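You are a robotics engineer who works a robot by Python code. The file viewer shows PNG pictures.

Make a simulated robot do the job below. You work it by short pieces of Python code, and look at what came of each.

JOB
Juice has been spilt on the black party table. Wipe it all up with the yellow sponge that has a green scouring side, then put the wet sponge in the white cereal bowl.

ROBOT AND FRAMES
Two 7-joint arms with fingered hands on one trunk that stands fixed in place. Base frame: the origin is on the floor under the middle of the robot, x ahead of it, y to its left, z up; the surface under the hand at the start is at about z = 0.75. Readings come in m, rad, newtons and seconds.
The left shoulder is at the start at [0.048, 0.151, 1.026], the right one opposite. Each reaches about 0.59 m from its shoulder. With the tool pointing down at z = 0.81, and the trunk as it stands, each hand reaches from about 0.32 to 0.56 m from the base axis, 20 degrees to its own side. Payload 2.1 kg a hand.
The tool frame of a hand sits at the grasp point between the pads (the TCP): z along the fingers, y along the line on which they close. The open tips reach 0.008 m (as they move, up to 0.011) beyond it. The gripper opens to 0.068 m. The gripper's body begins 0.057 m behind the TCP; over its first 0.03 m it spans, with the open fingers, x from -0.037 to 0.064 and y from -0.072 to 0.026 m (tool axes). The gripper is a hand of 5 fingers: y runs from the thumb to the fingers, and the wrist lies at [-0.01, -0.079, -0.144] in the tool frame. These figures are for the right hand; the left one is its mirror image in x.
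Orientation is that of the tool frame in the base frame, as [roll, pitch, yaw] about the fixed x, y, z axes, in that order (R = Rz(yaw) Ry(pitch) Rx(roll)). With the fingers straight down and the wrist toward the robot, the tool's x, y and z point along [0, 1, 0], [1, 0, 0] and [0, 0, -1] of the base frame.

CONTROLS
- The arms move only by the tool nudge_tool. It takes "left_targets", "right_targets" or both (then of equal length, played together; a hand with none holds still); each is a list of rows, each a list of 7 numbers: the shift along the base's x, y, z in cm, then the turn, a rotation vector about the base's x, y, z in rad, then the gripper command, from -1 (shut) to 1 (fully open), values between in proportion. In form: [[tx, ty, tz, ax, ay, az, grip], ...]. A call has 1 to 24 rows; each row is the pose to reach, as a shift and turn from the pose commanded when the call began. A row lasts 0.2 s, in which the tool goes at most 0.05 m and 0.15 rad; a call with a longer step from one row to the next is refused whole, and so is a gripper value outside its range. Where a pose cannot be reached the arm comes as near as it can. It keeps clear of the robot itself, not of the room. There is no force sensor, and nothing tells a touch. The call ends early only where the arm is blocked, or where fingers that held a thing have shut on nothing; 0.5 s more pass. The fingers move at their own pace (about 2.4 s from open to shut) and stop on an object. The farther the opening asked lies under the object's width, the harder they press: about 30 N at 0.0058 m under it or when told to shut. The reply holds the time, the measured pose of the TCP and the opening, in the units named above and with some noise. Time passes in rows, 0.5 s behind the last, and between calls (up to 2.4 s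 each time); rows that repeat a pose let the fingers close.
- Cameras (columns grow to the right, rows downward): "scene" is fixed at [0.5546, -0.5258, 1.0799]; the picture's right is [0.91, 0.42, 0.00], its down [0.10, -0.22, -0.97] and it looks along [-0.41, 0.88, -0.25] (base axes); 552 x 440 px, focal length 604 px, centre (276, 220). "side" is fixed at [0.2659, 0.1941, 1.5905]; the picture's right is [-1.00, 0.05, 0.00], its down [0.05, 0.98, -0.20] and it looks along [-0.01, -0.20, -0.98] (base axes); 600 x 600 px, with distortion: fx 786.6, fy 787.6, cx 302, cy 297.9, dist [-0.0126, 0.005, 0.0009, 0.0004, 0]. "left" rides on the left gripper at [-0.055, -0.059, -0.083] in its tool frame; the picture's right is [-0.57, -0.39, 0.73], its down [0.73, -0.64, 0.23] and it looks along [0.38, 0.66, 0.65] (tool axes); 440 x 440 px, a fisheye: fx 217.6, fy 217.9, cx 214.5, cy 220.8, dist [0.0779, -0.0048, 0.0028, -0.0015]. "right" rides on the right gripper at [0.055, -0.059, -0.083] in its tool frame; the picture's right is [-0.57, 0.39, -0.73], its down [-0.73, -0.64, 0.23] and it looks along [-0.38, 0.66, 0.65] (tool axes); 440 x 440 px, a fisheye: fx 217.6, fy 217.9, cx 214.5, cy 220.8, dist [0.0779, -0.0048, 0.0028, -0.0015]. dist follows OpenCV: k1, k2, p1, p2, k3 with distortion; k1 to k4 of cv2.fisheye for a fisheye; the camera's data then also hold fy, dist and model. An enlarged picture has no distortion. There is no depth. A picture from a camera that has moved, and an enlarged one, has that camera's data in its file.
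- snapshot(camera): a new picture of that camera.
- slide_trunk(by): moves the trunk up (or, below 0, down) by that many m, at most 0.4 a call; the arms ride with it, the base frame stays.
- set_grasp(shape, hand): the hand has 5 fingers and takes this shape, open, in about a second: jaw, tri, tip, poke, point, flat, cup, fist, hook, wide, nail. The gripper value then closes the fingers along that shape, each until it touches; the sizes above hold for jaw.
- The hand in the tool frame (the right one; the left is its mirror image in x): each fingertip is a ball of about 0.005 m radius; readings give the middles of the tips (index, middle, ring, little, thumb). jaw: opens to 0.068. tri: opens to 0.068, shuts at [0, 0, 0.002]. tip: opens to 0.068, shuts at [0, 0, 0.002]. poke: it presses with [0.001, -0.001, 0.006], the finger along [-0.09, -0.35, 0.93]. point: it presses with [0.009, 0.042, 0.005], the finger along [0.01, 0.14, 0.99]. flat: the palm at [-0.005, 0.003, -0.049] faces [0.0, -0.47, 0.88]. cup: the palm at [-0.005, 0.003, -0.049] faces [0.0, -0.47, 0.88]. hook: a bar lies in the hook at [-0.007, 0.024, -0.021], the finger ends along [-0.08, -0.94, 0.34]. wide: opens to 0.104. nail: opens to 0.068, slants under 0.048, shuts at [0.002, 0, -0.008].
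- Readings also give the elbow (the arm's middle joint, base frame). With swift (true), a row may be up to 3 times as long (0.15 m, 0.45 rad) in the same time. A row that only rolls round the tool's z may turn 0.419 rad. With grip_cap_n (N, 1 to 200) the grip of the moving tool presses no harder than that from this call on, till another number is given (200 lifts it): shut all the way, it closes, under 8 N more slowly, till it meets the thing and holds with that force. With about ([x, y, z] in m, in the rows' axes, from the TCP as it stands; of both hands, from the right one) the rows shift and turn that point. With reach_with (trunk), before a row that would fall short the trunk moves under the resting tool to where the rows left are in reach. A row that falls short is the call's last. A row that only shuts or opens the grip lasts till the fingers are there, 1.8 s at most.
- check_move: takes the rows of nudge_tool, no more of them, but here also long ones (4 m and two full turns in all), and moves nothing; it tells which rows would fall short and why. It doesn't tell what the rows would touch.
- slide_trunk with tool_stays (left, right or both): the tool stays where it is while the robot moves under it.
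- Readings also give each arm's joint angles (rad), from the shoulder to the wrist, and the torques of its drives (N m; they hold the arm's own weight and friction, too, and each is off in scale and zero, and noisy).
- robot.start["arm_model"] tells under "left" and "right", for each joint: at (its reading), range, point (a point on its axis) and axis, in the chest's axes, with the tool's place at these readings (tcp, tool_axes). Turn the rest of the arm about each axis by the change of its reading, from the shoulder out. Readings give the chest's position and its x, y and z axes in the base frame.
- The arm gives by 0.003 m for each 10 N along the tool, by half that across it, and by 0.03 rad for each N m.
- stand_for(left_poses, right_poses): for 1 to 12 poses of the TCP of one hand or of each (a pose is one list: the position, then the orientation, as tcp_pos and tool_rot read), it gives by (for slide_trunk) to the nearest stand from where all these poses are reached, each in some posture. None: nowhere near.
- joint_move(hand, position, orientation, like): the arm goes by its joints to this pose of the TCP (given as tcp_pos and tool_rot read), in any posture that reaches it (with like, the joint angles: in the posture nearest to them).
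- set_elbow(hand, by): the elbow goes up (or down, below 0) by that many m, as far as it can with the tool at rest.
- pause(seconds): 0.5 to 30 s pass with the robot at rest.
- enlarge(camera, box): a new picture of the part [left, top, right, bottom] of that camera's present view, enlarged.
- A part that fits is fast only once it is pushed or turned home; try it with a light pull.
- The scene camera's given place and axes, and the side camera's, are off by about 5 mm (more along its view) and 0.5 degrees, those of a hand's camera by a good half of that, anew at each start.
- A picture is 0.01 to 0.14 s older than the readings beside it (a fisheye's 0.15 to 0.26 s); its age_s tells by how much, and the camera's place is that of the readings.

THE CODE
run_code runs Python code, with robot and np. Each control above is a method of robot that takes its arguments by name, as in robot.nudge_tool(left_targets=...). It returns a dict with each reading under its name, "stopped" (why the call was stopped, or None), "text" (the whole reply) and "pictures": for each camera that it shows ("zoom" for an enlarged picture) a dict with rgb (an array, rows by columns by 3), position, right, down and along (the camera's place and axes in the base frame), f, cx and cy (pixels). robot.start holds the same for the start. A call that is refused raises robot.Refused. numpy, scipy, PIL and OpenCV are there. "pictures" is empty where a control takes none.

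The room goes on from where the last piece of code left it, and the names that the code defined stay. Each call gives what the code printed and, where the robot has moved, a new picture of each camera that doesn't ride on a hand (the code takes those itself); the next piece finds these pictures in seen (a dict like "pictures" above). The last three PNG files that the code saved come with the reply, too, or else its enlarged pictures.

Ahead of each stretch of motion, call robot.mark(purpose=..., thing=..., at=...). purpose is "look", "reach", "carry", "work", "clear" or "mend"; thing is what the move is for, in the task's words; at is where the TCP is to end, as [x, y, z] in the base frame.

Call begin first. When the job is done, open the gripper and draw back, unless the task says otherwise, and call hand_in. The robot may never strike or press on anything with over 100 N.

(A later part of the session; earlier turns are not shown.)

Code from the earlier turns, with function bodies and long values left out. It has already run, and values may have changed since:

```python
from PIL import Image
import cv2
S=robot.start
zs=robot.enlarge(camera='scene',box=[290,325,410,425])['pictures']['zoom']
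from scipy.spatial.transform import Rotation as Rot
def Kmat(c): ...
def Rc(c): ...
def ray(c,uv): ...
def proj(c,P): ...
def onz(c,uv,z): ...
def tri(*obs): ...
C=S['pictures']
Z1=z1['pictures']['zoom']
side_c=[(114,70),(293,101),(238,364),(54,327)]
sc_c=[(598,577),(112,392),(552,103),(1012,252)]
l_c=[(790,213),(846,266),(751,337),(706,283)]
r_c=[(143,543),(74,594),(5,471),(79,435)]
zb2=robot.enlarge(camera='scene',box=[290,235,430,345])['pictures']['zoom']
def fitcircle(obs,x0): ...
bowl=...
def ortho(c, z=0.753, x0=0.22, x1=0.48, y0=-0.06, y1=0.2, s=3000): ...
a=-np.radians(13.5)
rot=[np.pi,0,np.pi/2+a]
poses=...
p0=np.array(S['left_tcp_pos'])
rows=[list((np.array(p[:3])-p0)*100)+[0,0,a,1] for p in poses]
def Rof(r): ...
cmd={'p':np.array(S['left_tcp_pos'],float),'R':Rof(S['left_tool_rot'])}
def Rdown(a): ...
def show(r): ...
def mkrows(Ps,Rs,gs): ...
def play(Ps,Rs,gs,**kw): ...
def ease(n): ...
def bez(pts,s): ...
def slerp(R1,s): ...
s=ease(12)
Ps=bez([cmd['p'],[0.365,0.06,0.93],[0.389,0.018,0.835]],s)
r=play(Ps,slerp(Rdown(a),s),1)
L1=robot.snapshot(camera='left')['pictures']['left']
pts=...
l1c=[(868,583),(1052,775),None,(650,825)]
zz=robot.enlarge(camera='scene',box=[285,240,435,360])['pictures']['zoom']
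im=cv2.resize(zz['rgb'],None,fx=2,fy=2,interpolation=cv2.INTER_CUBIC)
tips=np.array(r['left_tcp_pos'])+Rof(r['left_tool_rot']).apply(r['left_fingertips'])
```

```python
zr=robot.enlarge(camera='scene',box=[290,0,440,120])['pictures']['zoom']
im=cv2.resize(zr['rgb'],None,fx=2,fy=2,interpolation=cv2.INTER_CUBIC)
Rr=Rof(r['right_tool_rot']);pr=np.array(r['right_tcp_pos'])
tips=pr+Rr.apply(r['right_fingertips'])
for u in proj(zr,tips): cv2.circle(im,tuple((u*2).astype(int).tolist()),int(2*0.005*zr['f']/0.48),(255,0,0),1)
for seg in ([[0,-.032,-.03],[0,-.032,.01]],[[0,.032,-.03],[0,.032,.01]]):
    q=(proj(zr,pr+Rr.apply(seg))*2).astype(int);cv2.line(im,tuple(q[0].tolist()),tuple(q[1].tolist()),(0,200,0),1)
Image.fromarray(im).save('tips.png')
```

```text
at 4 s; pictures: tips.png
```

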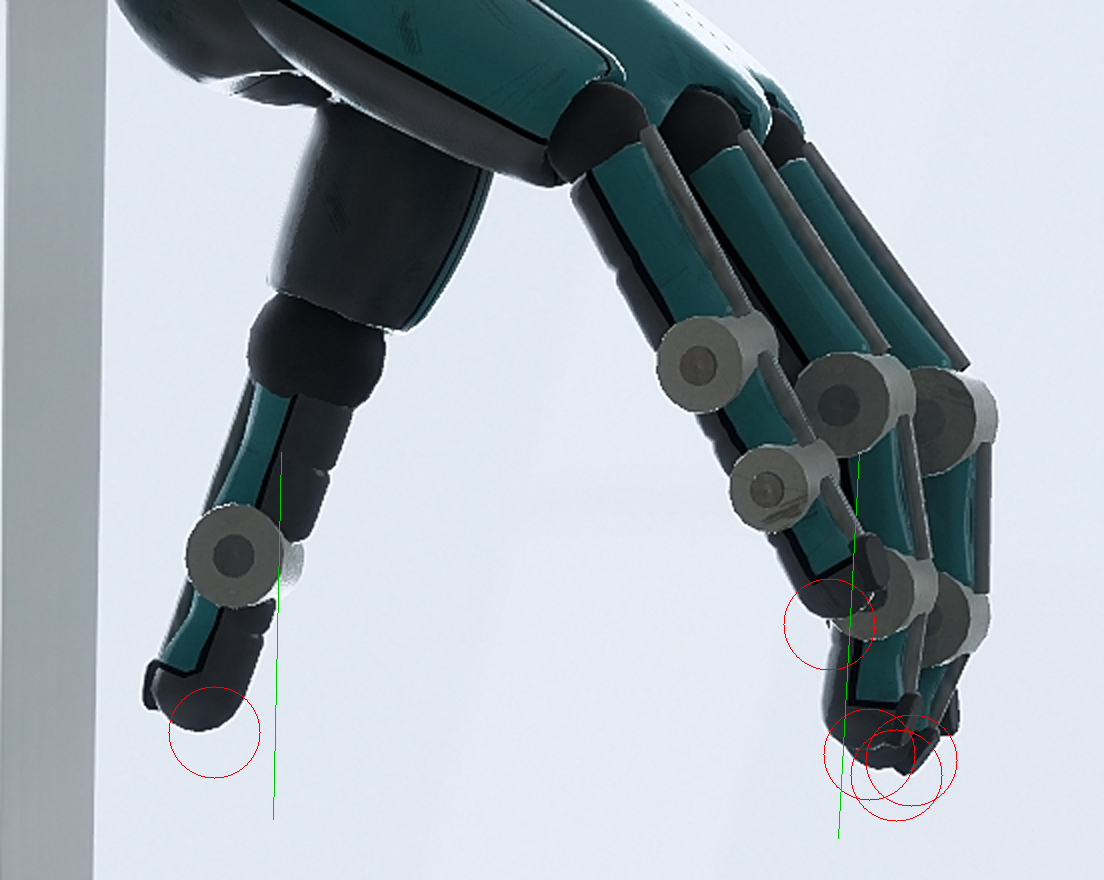

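```python
robot.mark(purpose='reach',thing='yellow sponge with a green scouring side',at=[0.390,0.017,0.769])
s=ease(6)
Ps=list(bez([cmd['p'],[0.390,0.017,0.769]],s));gs=list(1-0.35*np.arange(1,7)/6)
Ps.append(Ps[-1]);gs.append(-1)
r=play(Ps,[Rdown(a)]*len(Ps),gs,grip_cap_n=15)
print(r['text'])
def look(tag=''):
    L=robot.snapshot(camera='left')['pictures']['left']
    Image.fromarray(L['rgb']).resize((880,880),Image.LANCZOS).save('l.png')
    z=robot.enlarge(camera='scene',box=[240,270,440,430])['pictures']['zoom']
    Image.fromarray(z['rgb']).resize((1104,880),Image.LANCZOS).save('z.png')
    return L,z
L2,zc2=look()
```

```text
{'stopped': None, 'time_s': 11.2, 'left_tcp_pos': [0.3879, 0.0165, 0.7693], 'left_tool_rot': [-3.138, -0.003, 1.339], 'left_width': 0.016, 'left_fingertips': [[-0.0033, 0.013, 0.0018], [0.009, 0.0042, 0.0052], [0.0179, 0.0055, -0.0004], [0.0296, 0.007, -0.0086], [-0.0048, -0.0237, 0.0031]], 'left_joint angles': [1.124, 0.473, -1.354, 1.785, 0.501, -1.288, 1.082], 'left_joint torques': [4.91, 0.39, 2.4, 0.66, -0.22, 0.02, 0.0], 'left_elbow': [0.2275, 0.227, 0.9176], 'chest position': [0.0328, -0.0008, 1.0273]}
time_s: 11.2
left_tcp_pos: [0.3879, 0.0165, 0.7693]
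left_tool_rot: [-3.138, -0.003, 1.339]
left_width: 0.016
left_shape: wide
left_fingertips: [[-0.0033, 0.013, 0.0018], [0.009, 0.0042, 0.0052], [0.0179, 0.0055, -0.0004], [0.0296, 0.007, -0.0086], [-0.0048, -0.0237, 0.0031]]
left_joint angles: [1.124, 0.473, -1.354, 1.785, 0.501, -1.288, 1.082]
left_joint torques: [4.91, 0.39, 2.4, 0.66, -0.22, 0.02, 0.0]
left_elbow: [0.2275, 0.227, 0.9176]
right_tcp_pos: [0.4112, -0.0495, 1.0531]
right_tool_rot: [-3.14, 0.002, 1.573]
right_width: 0.0678
right_shape: jaw
right_fingertips: [[0.0041, 0.0384, 0.0018], [-0.007, 0.0393, 0.0028], [-0.0187, 0.039, 0.0], [-0.0279, 0.0364, -0.0131], [-0.0004, -0.0392, 0.0005]]
right_joint angles: [2.033, 0.417, -1.248, 1.508, -1.871, 1.738, -2.124]
right_joint torques: [6.24, 0.1, 2.71, -0.27, -0.16, -0.21, -0.01]
right_elbow: [0.2456, -0.2161, 1.1034]
left joints allow a turn about the tool's z of: [1.92, -1.92]
trunk travel left (down, up): [-0.267, 0.637]
chest position: [0.0328, -0.0008, 1.0273]
chest axes: [[0.9914, 0.0, -0.1306], [0.0, 1.0, 0.0], [0.1306, 0.0, 0.9914]]
at 12 s; pictures: scene, side, l.png, z.png
```

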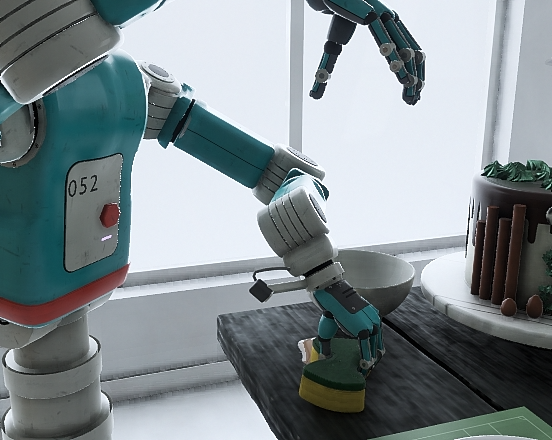

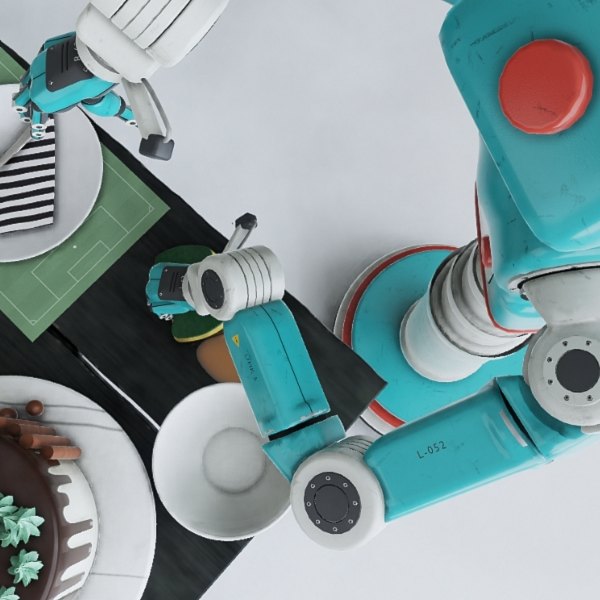

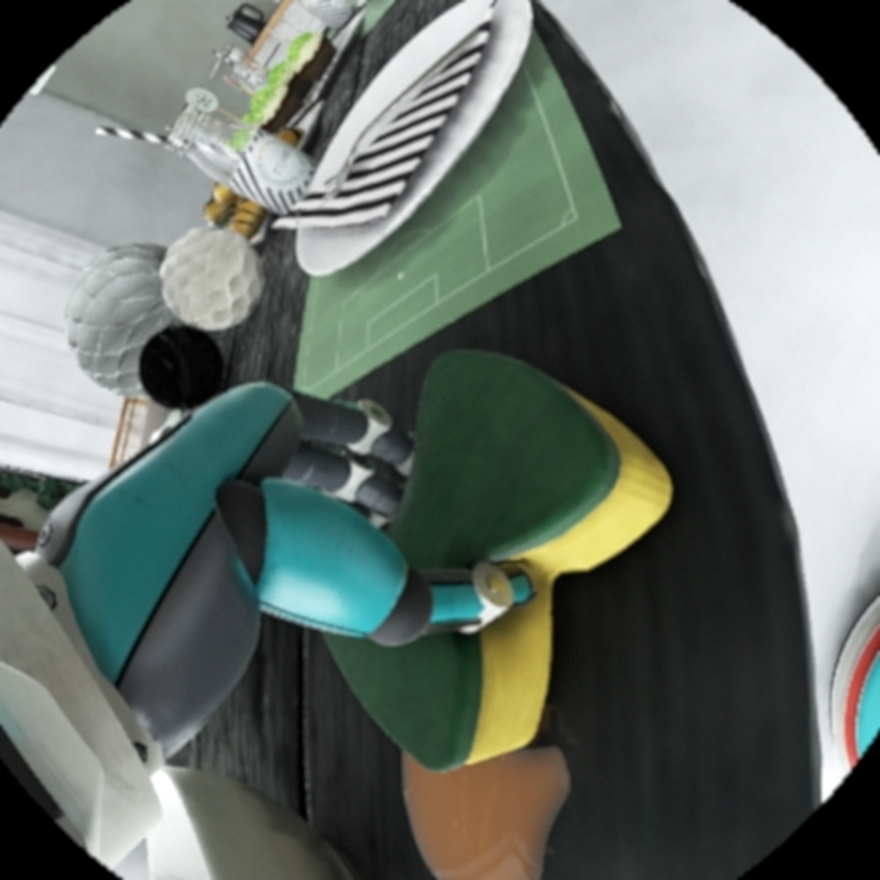

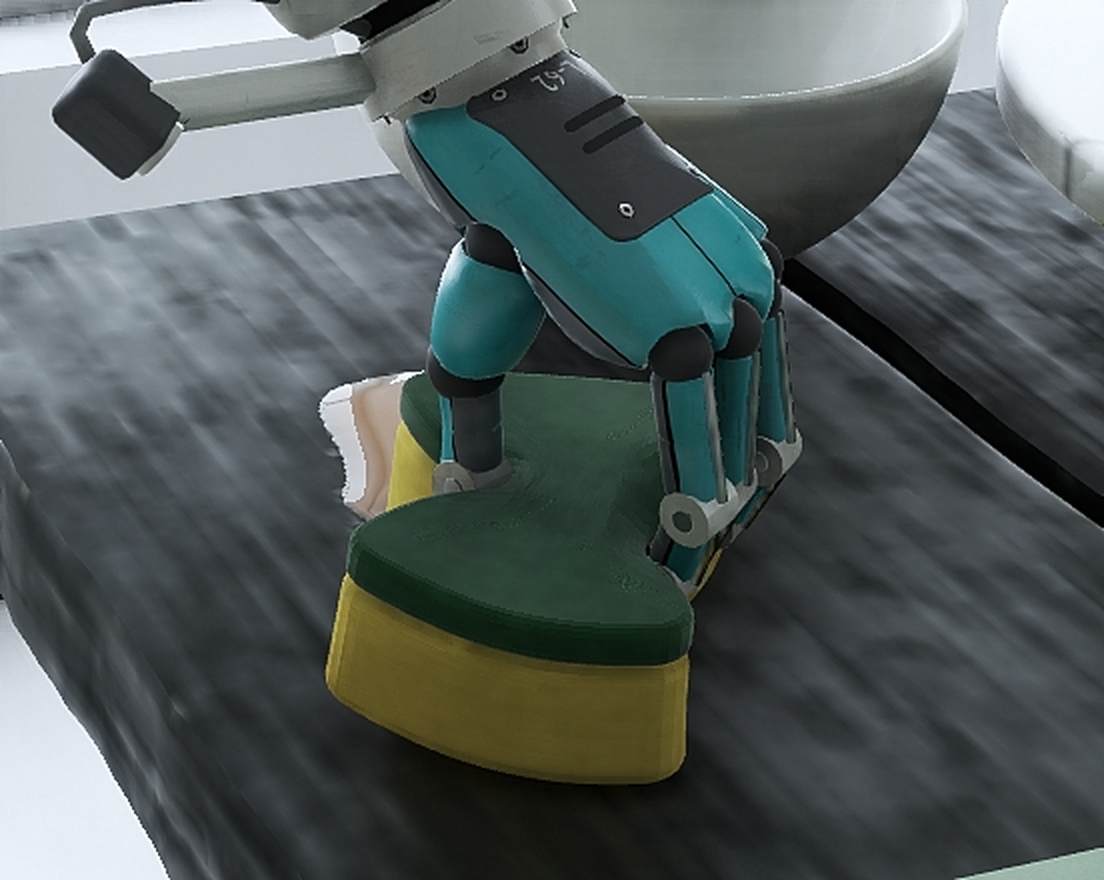

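```python
robot.mark(purpose='mend',thing='yellow sponge with a green scouring side',at=[0.390,0.017,0.769])
r=play([cmd['p']],[cmd['R']],[-0.1])
L3,zc3=look()
```

```text
{'stopped': None, 'time_s': 13.3, 'left_tcp_pos': [0.388, 0.017, 0.7682], 'left_tool_rot': [-3.14, -0.003, 1.339], 'left_width': 0.0342, 'left_fingertips': [[-0.002, 0.0218, 0.0021], [0.0065, 0.0191, 0.0023], [0.0174, 0.0192, 0.0008], [0.0274, 0.0173, -0.0084], [-0.0004, -0.0239, 0.0014]], 'left_joint angles': [1.124, 0.473, -1.354, 1.787, 0.499, -1.288, 1.084], 'left_joint torques': [4.4, 0.28, 2.08, 1.09, 0.02, -0.08, 0.04], 'left_elbow': [0.2275, 0.227, 0.9176], 'chest position': [0.0334, -0.0008, 1.0273]}
at 14 s; pictures: scene, side, l.png, z.png
```

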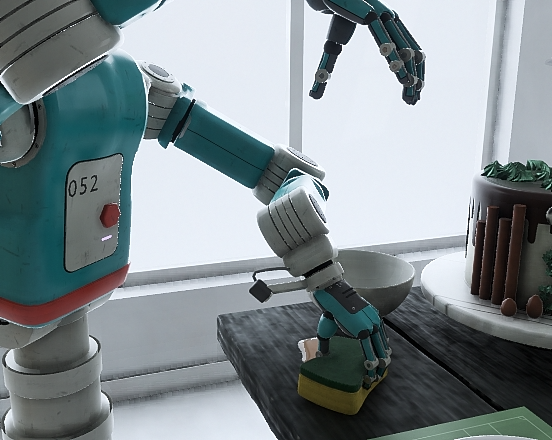

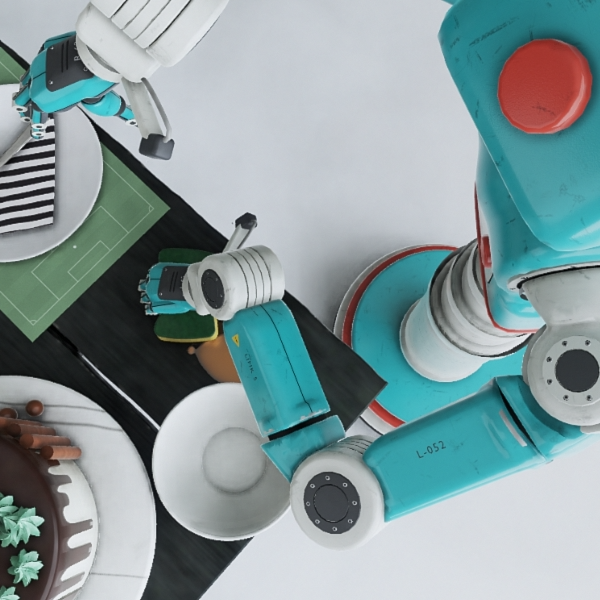

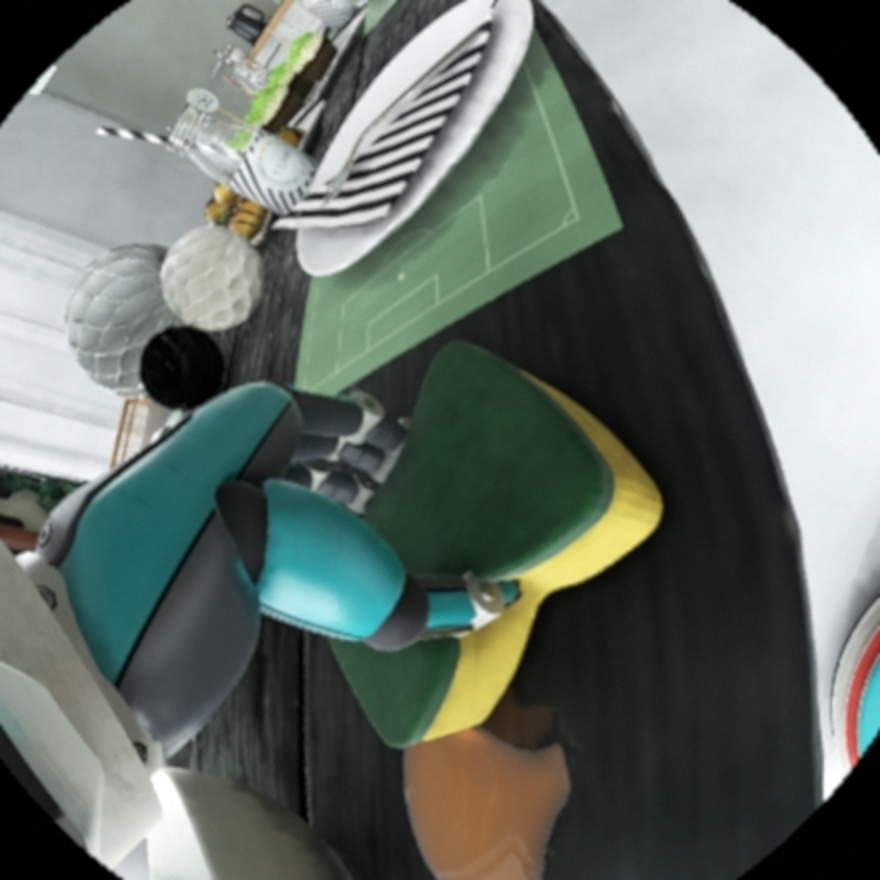

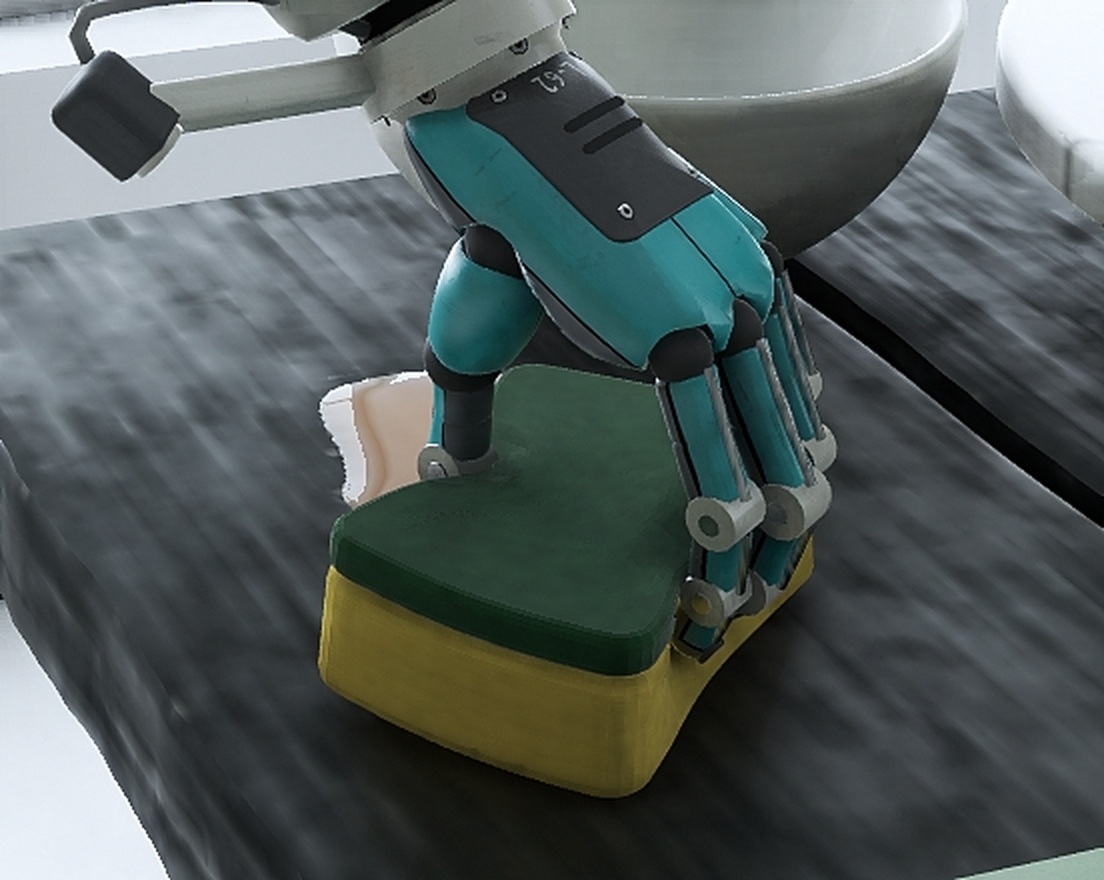

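```python
Zs=robot.enlarge(camera='side',box=[140,280,280,420])['pictures']['zoom']
def gam(im,g=0.6): return (255*(im/255.)**g).astype(np.uint8)
Image.fromarray(gam(np.hstack([ortho(L3,0.751),ortho(Zs,0.751)]))).save('map.png')
Rr=robot.snapshot(camera='right')['pictures']['right']
Image.fromarray(gam(np.hstack([ortho(L3,0.782),ortho(Rr,0.751)]))).save('map2.png')
```

```text
at 14 s; pictures: map.png, map2.png
```

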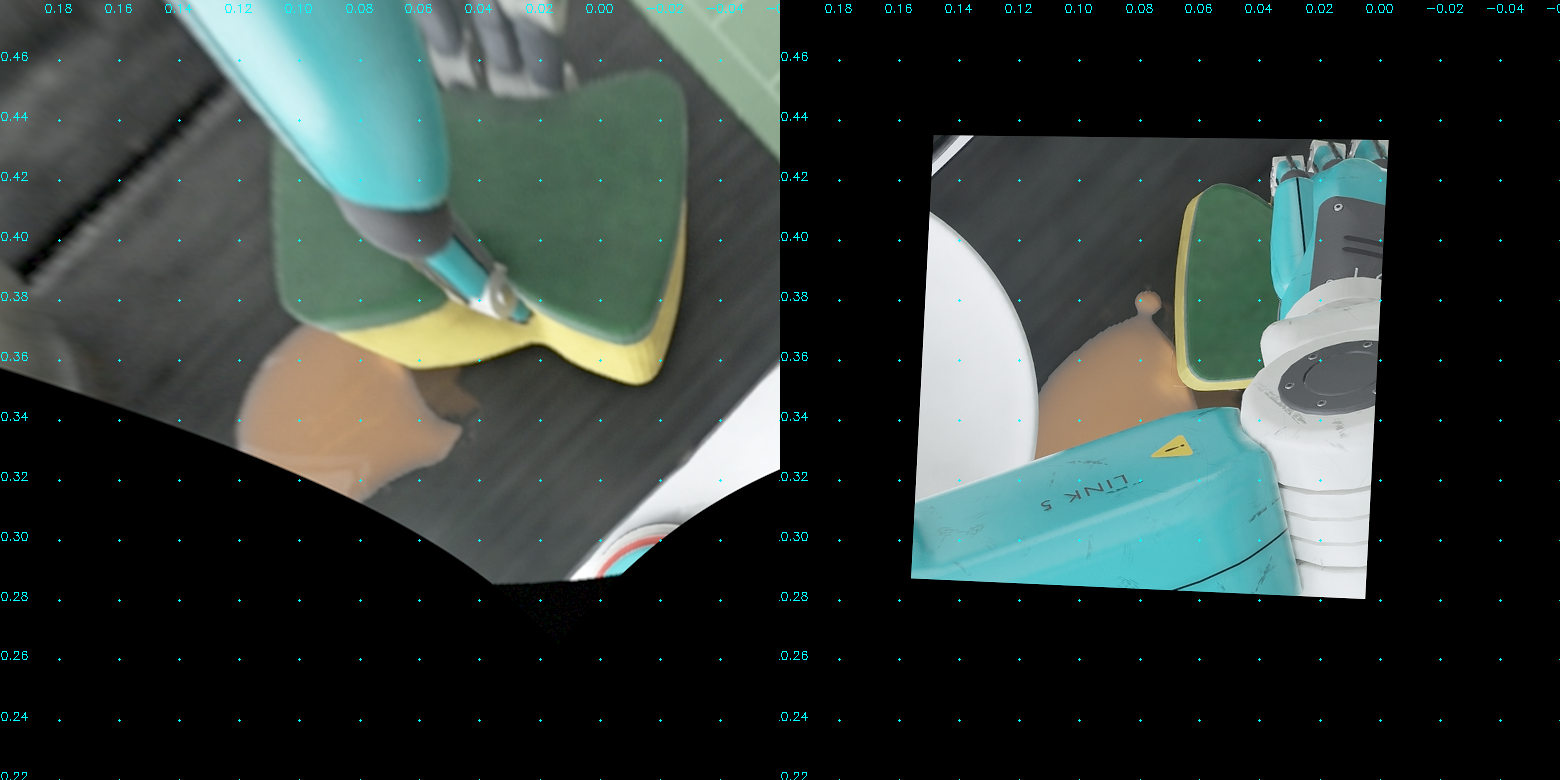

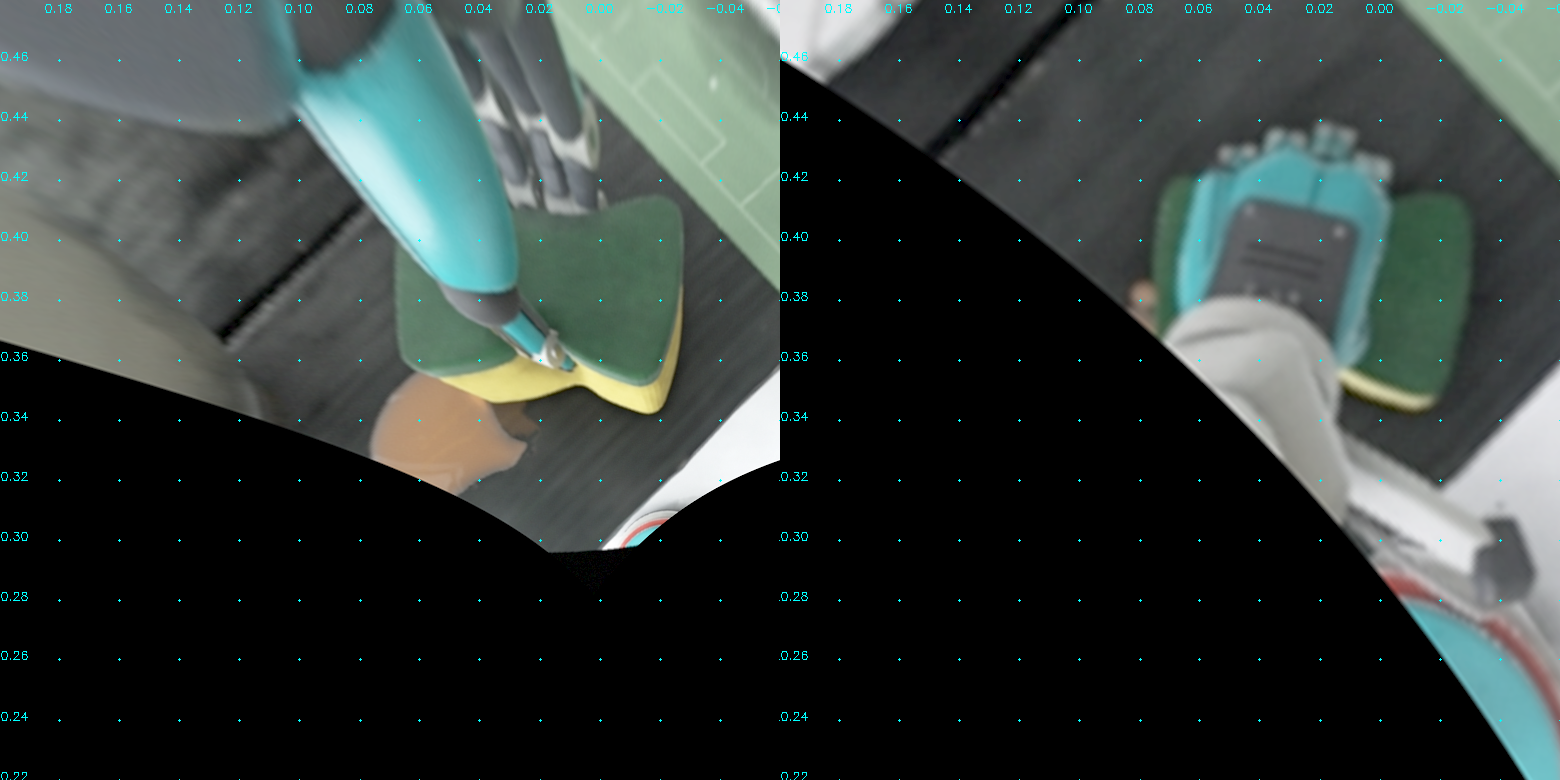

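```python
from scipy.interpolate import PchipInterpolator
def path(pts,n,soft=0.35):
    pts=np.array(pts,float);d=np.r_[0,np.cumsum(np.linalg.norm(np.diff(pts,axis=0),axis=1))]
    f=PchipInterpolator(d,pts,axis=0);t=np.arange(1,n+1)/n;s=(1-soft)*t+soft*ease(n)
    return f(s*d[-1])
zw=0.766;aw=-np.radians(10)
robot.mark(purpose='work',thing='juice on the black party table, wiped with the sponge',at=[0.30,0.075,zw])
Ps=path([cmd['p'],[0.392,0.030,zw],[0.392,0.055,zw],[0.386,0.069,zw],[0.370,0.075,zw],[0.30,0.075,zw]],24)
Rs=slerp(Rdown(aw),np.minimum(1,np.arange(1,25)/8))
r=play(Ps,Rs,0.08)
L4,zc4=look()
```

```text
{'stopped': None, 'time_s': 18.9, 'left_tcp_pos': [0.299, 0.0741, 0.7675], 'left_tool_rot': [-3.14, 0.003, 1.397], 'left_width': 0.0447, 'left_fingertips': [[-0.003, 0.0274, 0.0023], [0.0072, 0.0259, 0.0018], [0.0197, 0.0245, 0.0007], [0.0277, 0.0225, -0.0085], [-0.0007, -0.0301, 0.0017]], 'left_joint angles': [0.941, 0.833, -1.388, 2.337, 0.323, -1.433, 1.29], 'left_joint torques': [2.74, 1.56, 1.6, 1.11, 0.09, -0.03, -0.01], 'left_elbow': [0.1733, 0.2936, 0.9148], 'chest position': [0.0328, -0.0003, 1.0273]}
at 19 s; pictures: scene, side, l.png, z.png
```

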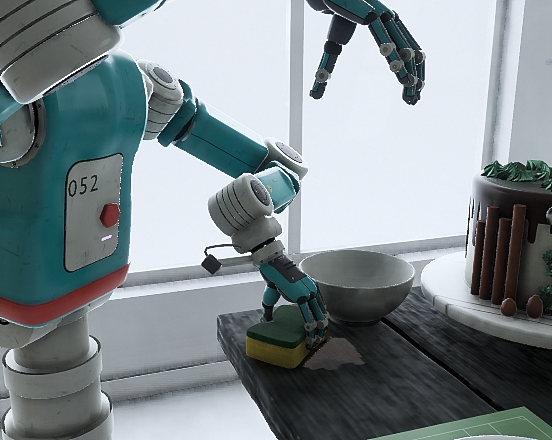

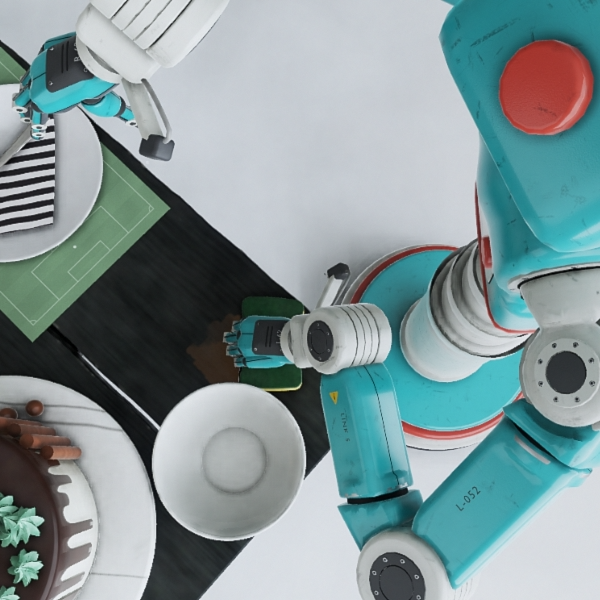

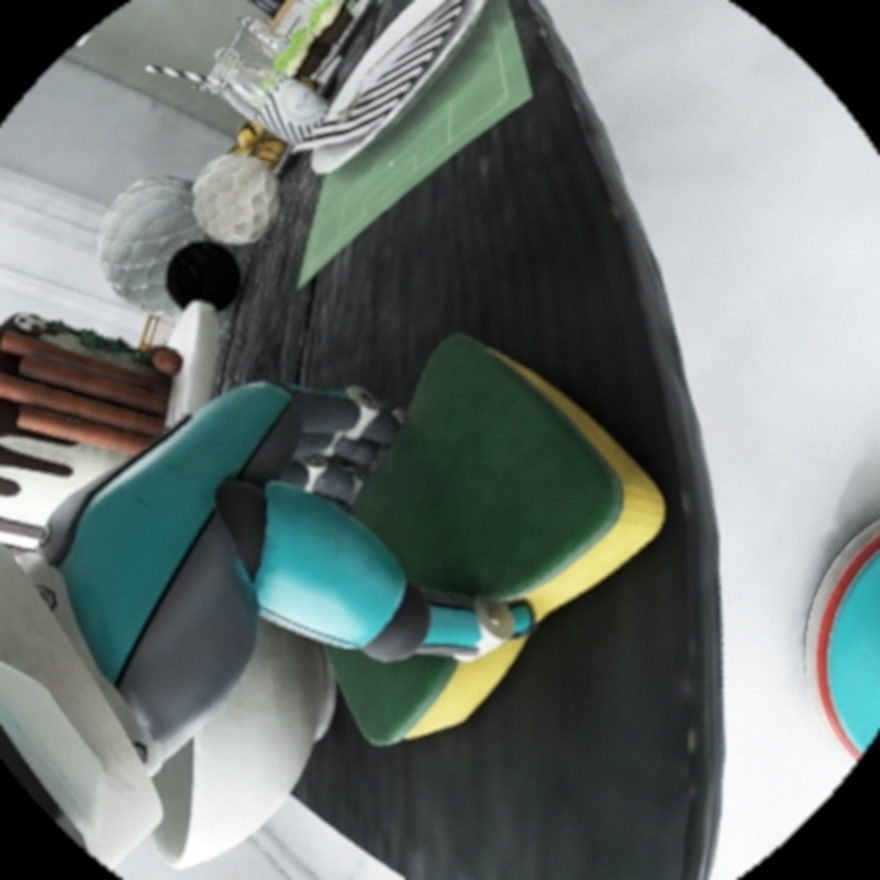

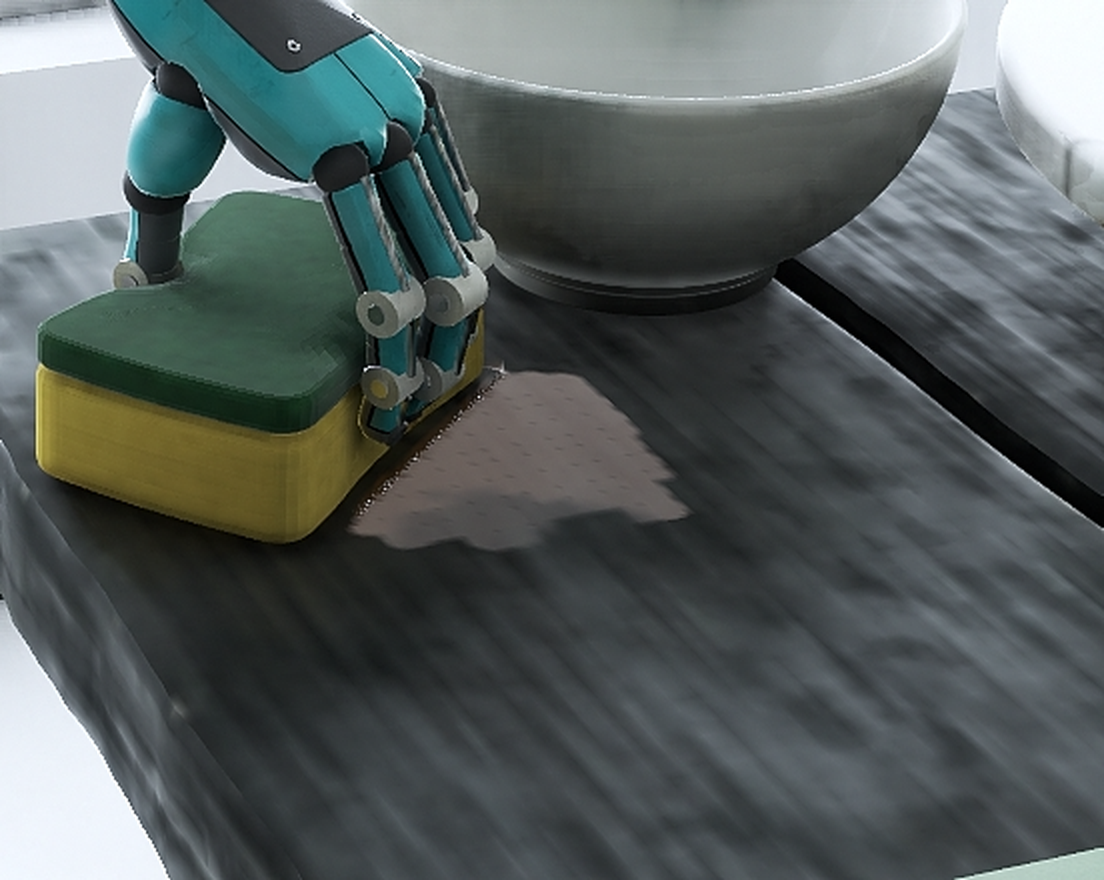

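```python
zw=0.764
robot.mark(purpose='work',thing='juice on the black party table, wiped with the sponge',at=[0.418,0.073,zw])
Ps=path([cmd['p'],[0.307,0.076,zw],[0.35,0.076,zw],[0.418,0.073,zw]],18)
r=play(Ps,[cmd['R']]*len(Ps),0.08)
L5,zc5=look()
```

```text
{'stopped': None, 'time_s': 23.0, 'left_tcp_pos': [0.4162, 0.0732, 0.7654], 'left_tool_rot': [-3.138, 0.003, 1.397], 'left_width': 0.0446, 'left_fingertips': [[-0.003, 0.0274, 0.0023], [0.0071, 0.0258, 0.0019], [0.0179, 0.0229, 0.0015], [0.0277, 0.0225, -0.0085], [-0.001, -0.0314, 0.0021]], 'left_joint angles': [1.131, 0.616, -1.318, 1.702, 0.583, -1.14, 0.986], 'left_joint torques': [5.03, 0.45, 2.54, 0.57, -0.28, 0.14, 0.01], 'left_elbow': [0.2129, 0.257, 0.9256], 'chest position': [0.034, 0.0001, 1.0293]}
at 23 s; pictures: scene, side, l.png, z.png
```

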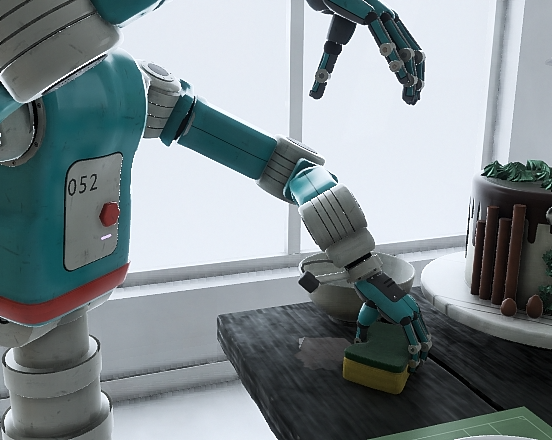

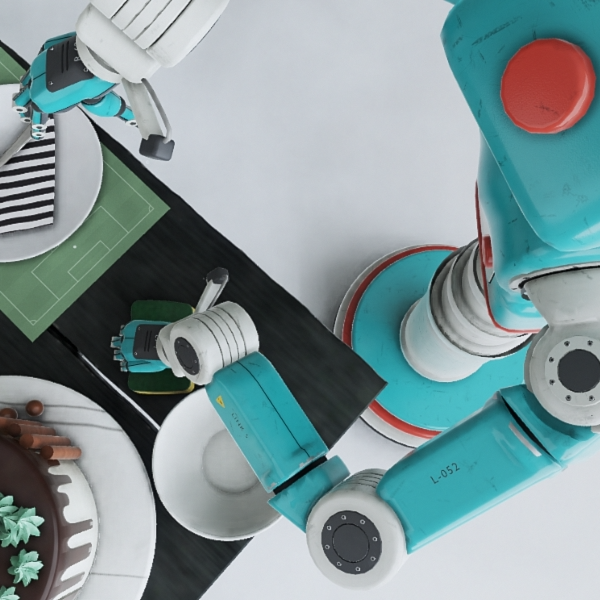

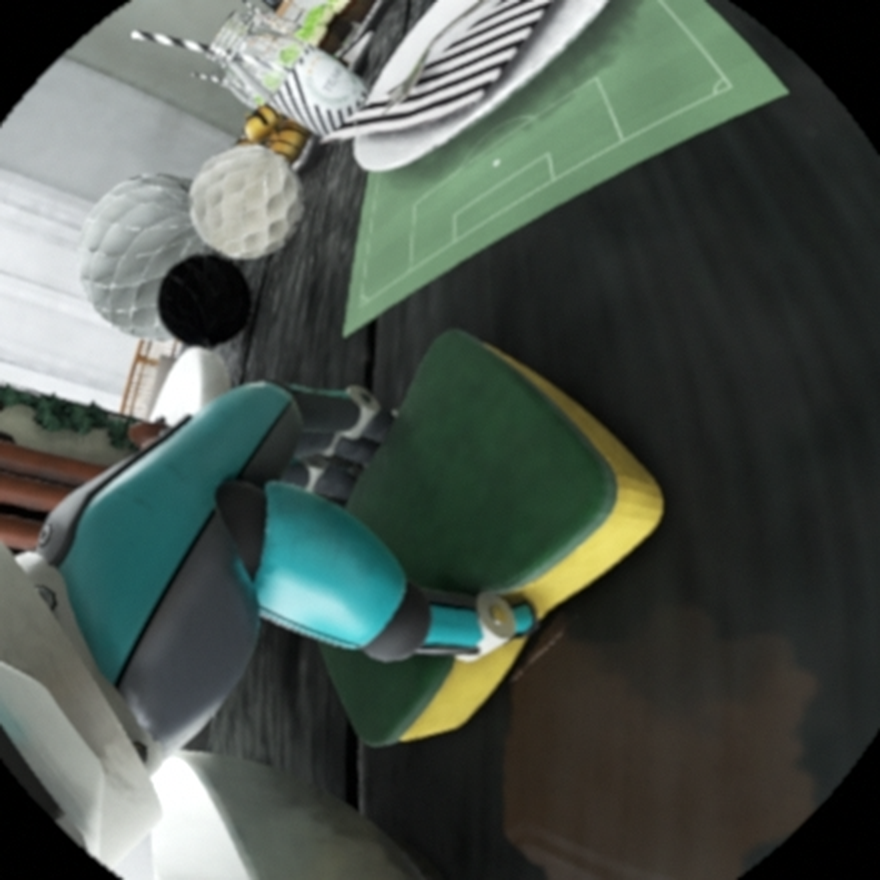

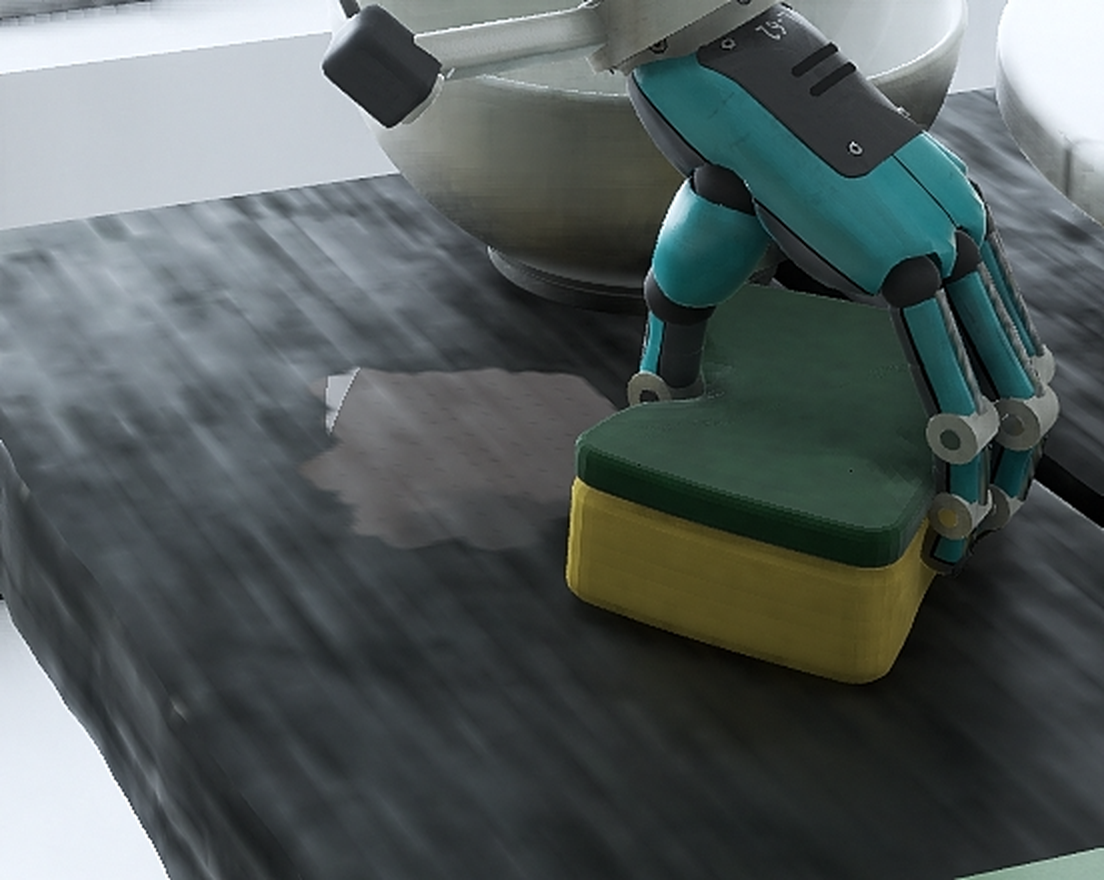

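```python
def red(o):
    o=o.astype(float);d=(o[...,0]-o[...,2]);return np.clip(128+d*6,0,255).astype(np.uint8)
zt=0.7545
o4,o5,oL=ortho(zc4,zt),ortho(zc5,zt),ortho(L5,0.751)
Image.fromarray(np.vstack([gam(np.hstack([o5,oL]),0.8),np.dstack([np.hstack([red(o5),red(oL)])]*3)])).resize((1300,1300)).save('map.png')
for nm,z in (('1',zc4),('2',zc5)):
    im=z['rgb'].astype(float)
    print(nm,im[200:230,250:280].mean((0,1)),im[240:255,200:220].mean((0,1)),im[258:268,240:260].mean((0,1)),'dry',im[290:320,200:260].mean((0,1)))
zq=robot.enlarge(camera='scene',box=[290,318,382,391])
```

```text
1 [109.7089 101.6922  98.9278] [99.4333 90.5167 85.8833] [78.495 77.515 77.15 ] dry [38.2178 41.9206 42.0706]
2 [88.5544 86.8589 87.0422] [92.5733 92.35   93.37  ] [66.605 68.955 69.775] dry [45.2344 49.9744 51.5083]
at 23 s; pictures: map.png
```

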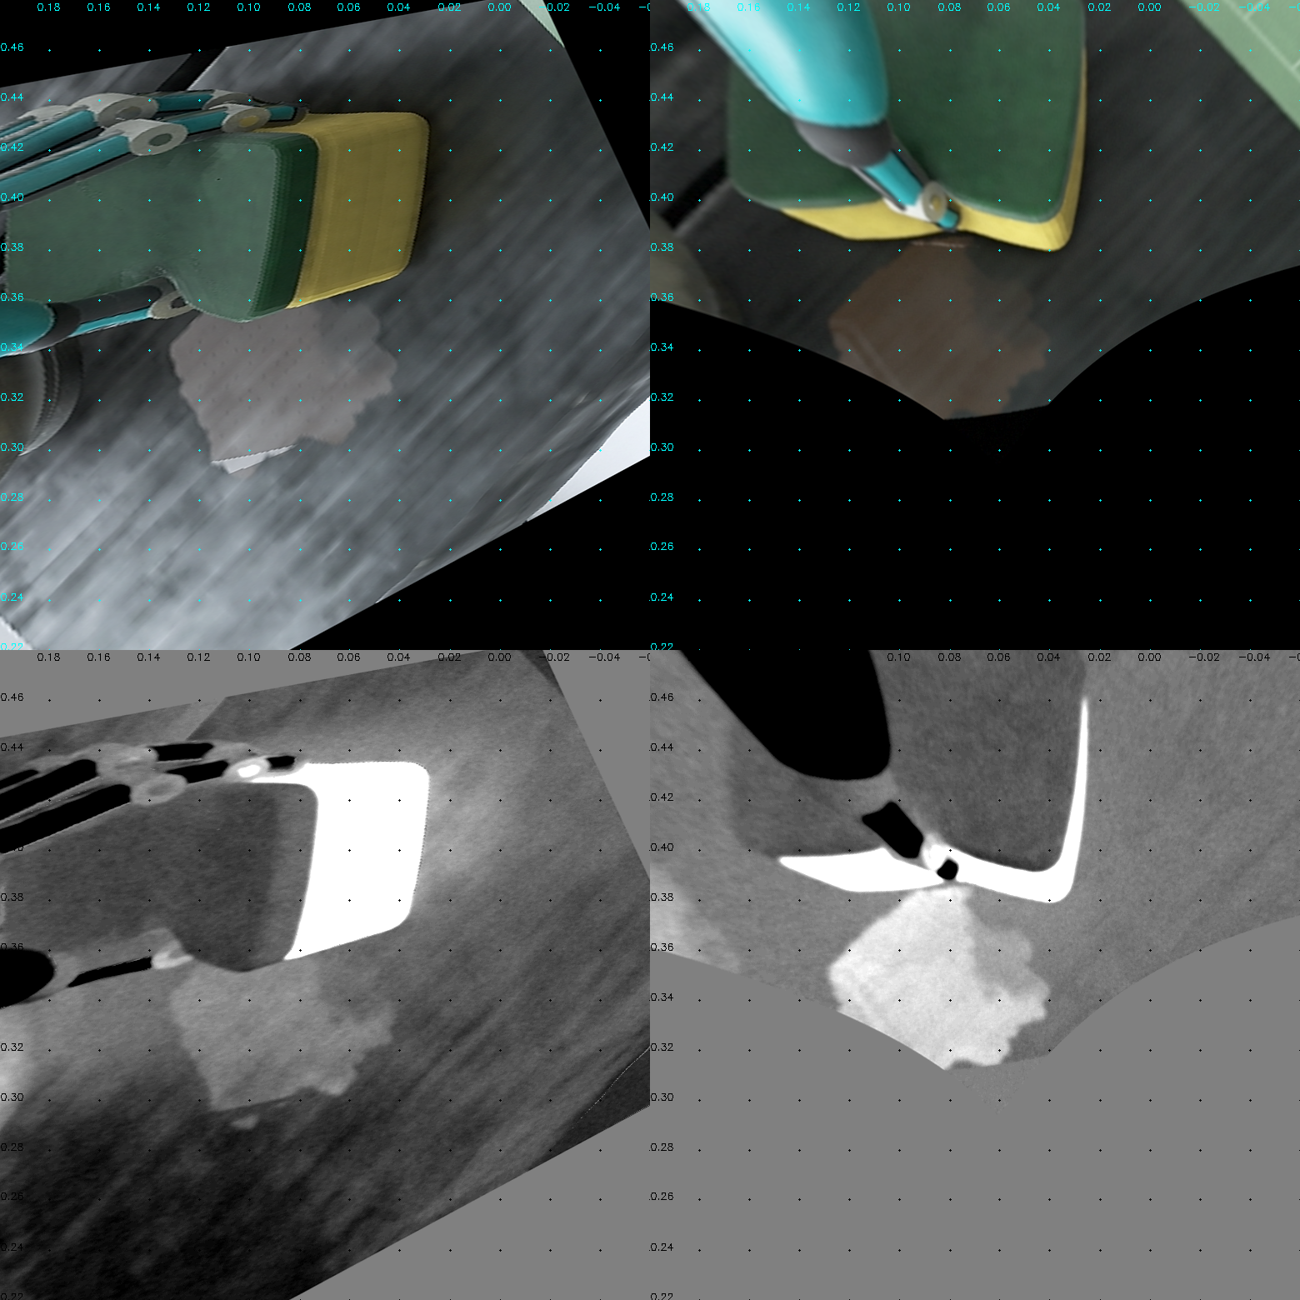

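```python
im=gam(cv2.resize(zb2['rgb'],None,fx=2,fy=2,interpolation=cv2.INTER_CUBIC),0.7).copy()
th=np.linspace(0,2*np.pi,200)
for z,rad,col in ((0.825,0.0741,(255,0,0)),(0.785,0.060,(0,255,0)),(0.77,0.047,(255,255,0)),(0.755,0.034,(0,255,255)),(0.805,0.070,(255,0,255))):
    q=proj(zb2,np.c_[bowl[0]+rad*np.cos(th),bowl[1]+rad*np.sin(th),np.full(200,z)])*2
    cv2.polylines(im,[q.astype(np.int32)],True,col,1)
Image.fromarray(im).save('b.png')
Zs=robot.enlarge(camera='side',box=[100,280,320,500])['pictures']['zoom']
Image.fromarray(gam(np.hstack([ortho(Zs,0.783),ortho(Zs,0.825)]),0.8)).save('map.png')
```

```text
at 23 s; pictures: b.png, map.png
```

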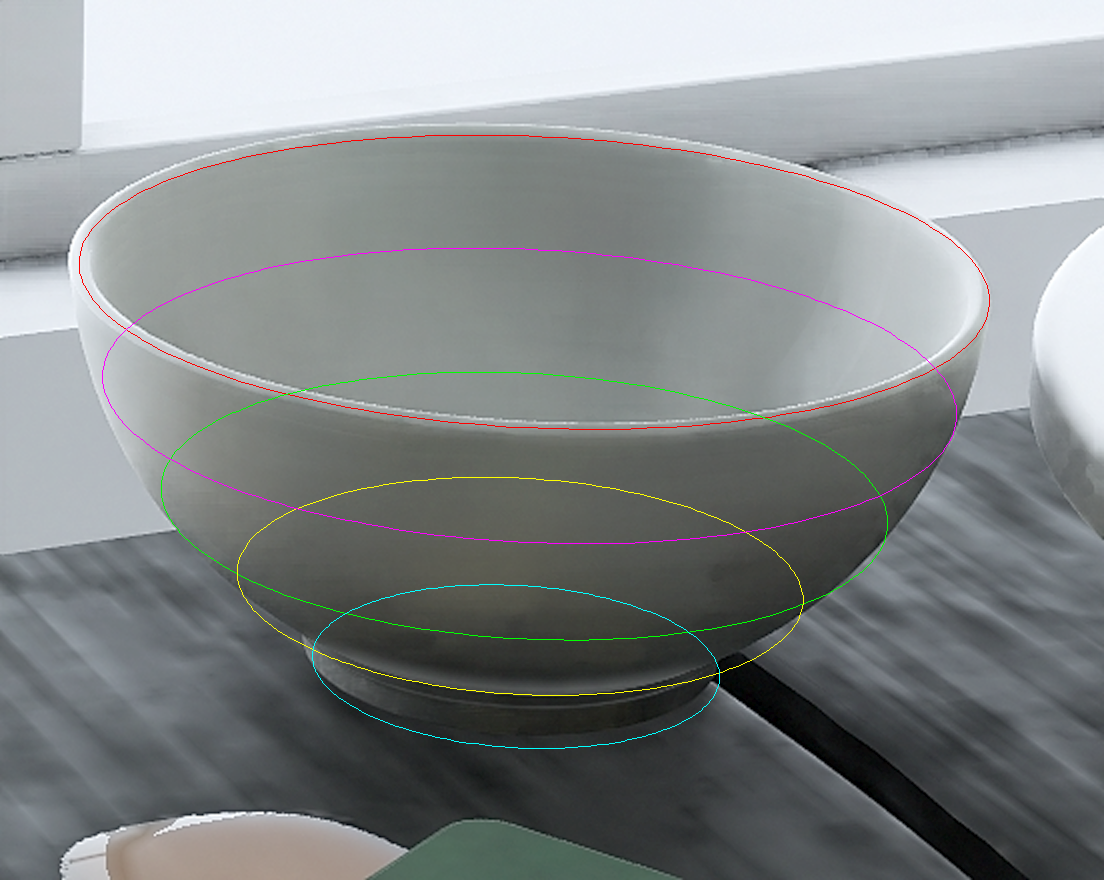

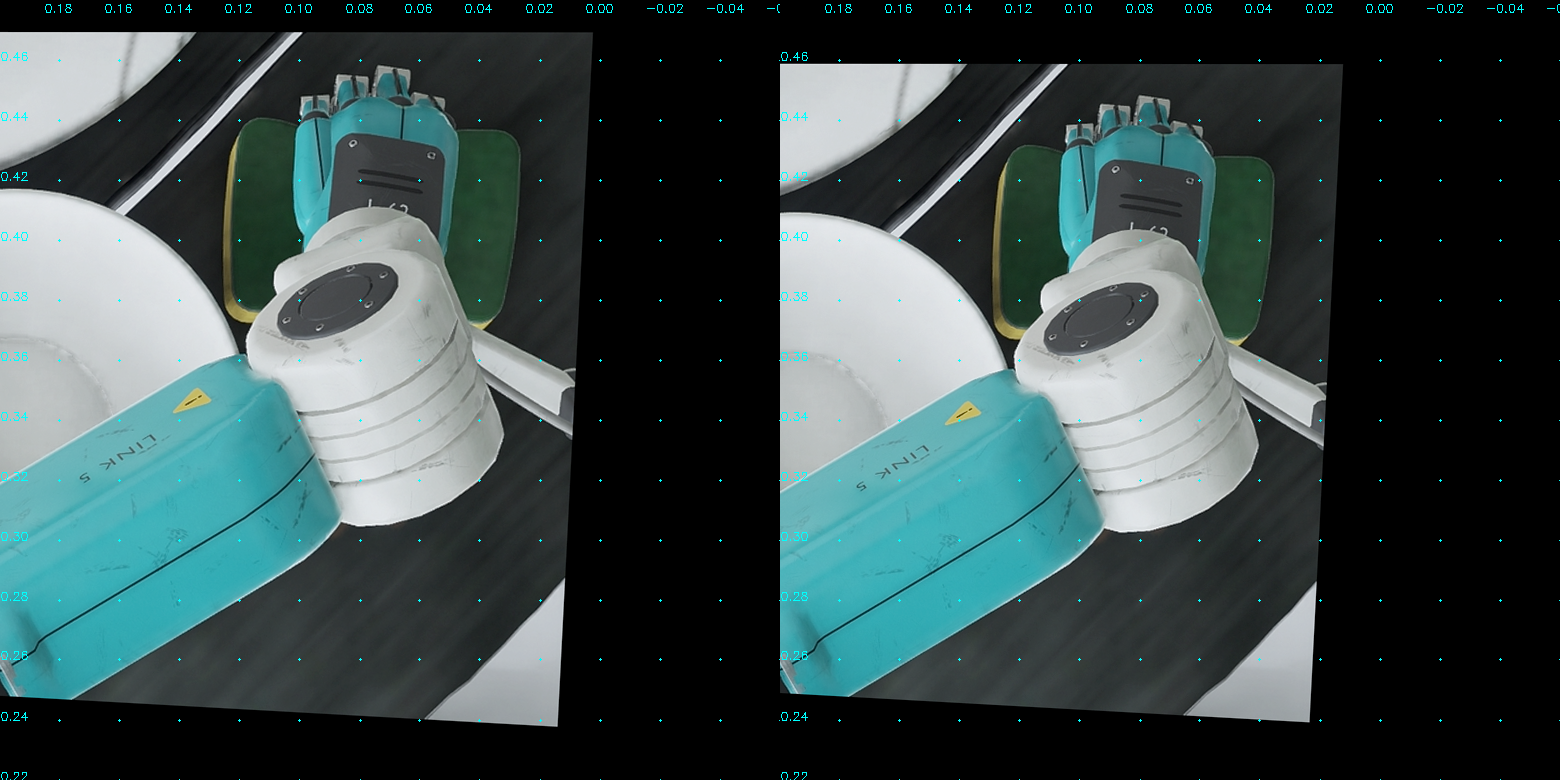

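```python
zw=0.763
robot.mark(purpose='work',thing='juice on the black party table, wiped with the sponge',at=[0.282,0.081,zw])
Ps=path([cmd['p'],[0.405,0.077,zw],[0.38,0.081,zw],[0.282,0.081,zw]],18)
r=play(Ps,[cmd['R']]*len(Ps),0.08)
L6,zc6=look()
im=zc6['rgb'].astype(float)
print(im[200:230,250:280].mean((0,1)),im[240:255,200:220].mean((0,1)),im[258:268,240:260].mean((0,1)),'dry',im[290:320,200:260].mean((0,1)))
```

```text
{'stopped': None, 'time_s': 27.0, 'left_tcp_pos': [0.2805, 0.081, 0.7647], 'left_tool_rot': [3.141, 0.001, 1.397], 'left_width': 0.0443, 'left_fingertips': [[-0.0035, 0.0295, 0.0022], [0.0074, 0.0254, 0.002], [0.0191, 0.0238, 0.0009], [0.0277, 0.0225, -0.0085], [-0.0006, -0.0292, 0.0023]], 'left_joint angles': [0.89, 0.88, -1.407, 2.417, 0.26, -1.454, 1.319], 'left_joint torques': [1.82, 1.06, 0.92, 1.27, 0.29, -0.07, 0.03], 'left_elbow': [0.1616, 0.3022, 0.9153], 'chest position': [0.0326, 0.001, 1.0282]}
[84.6011 84.1356 85.1911] [78.0967 77.3533 77.57  ] [67.445 71.035 72.725] dry [53.4406 57.9622 59.6267]
at 27 s; pictures: scene, side, l.png, z.png
```

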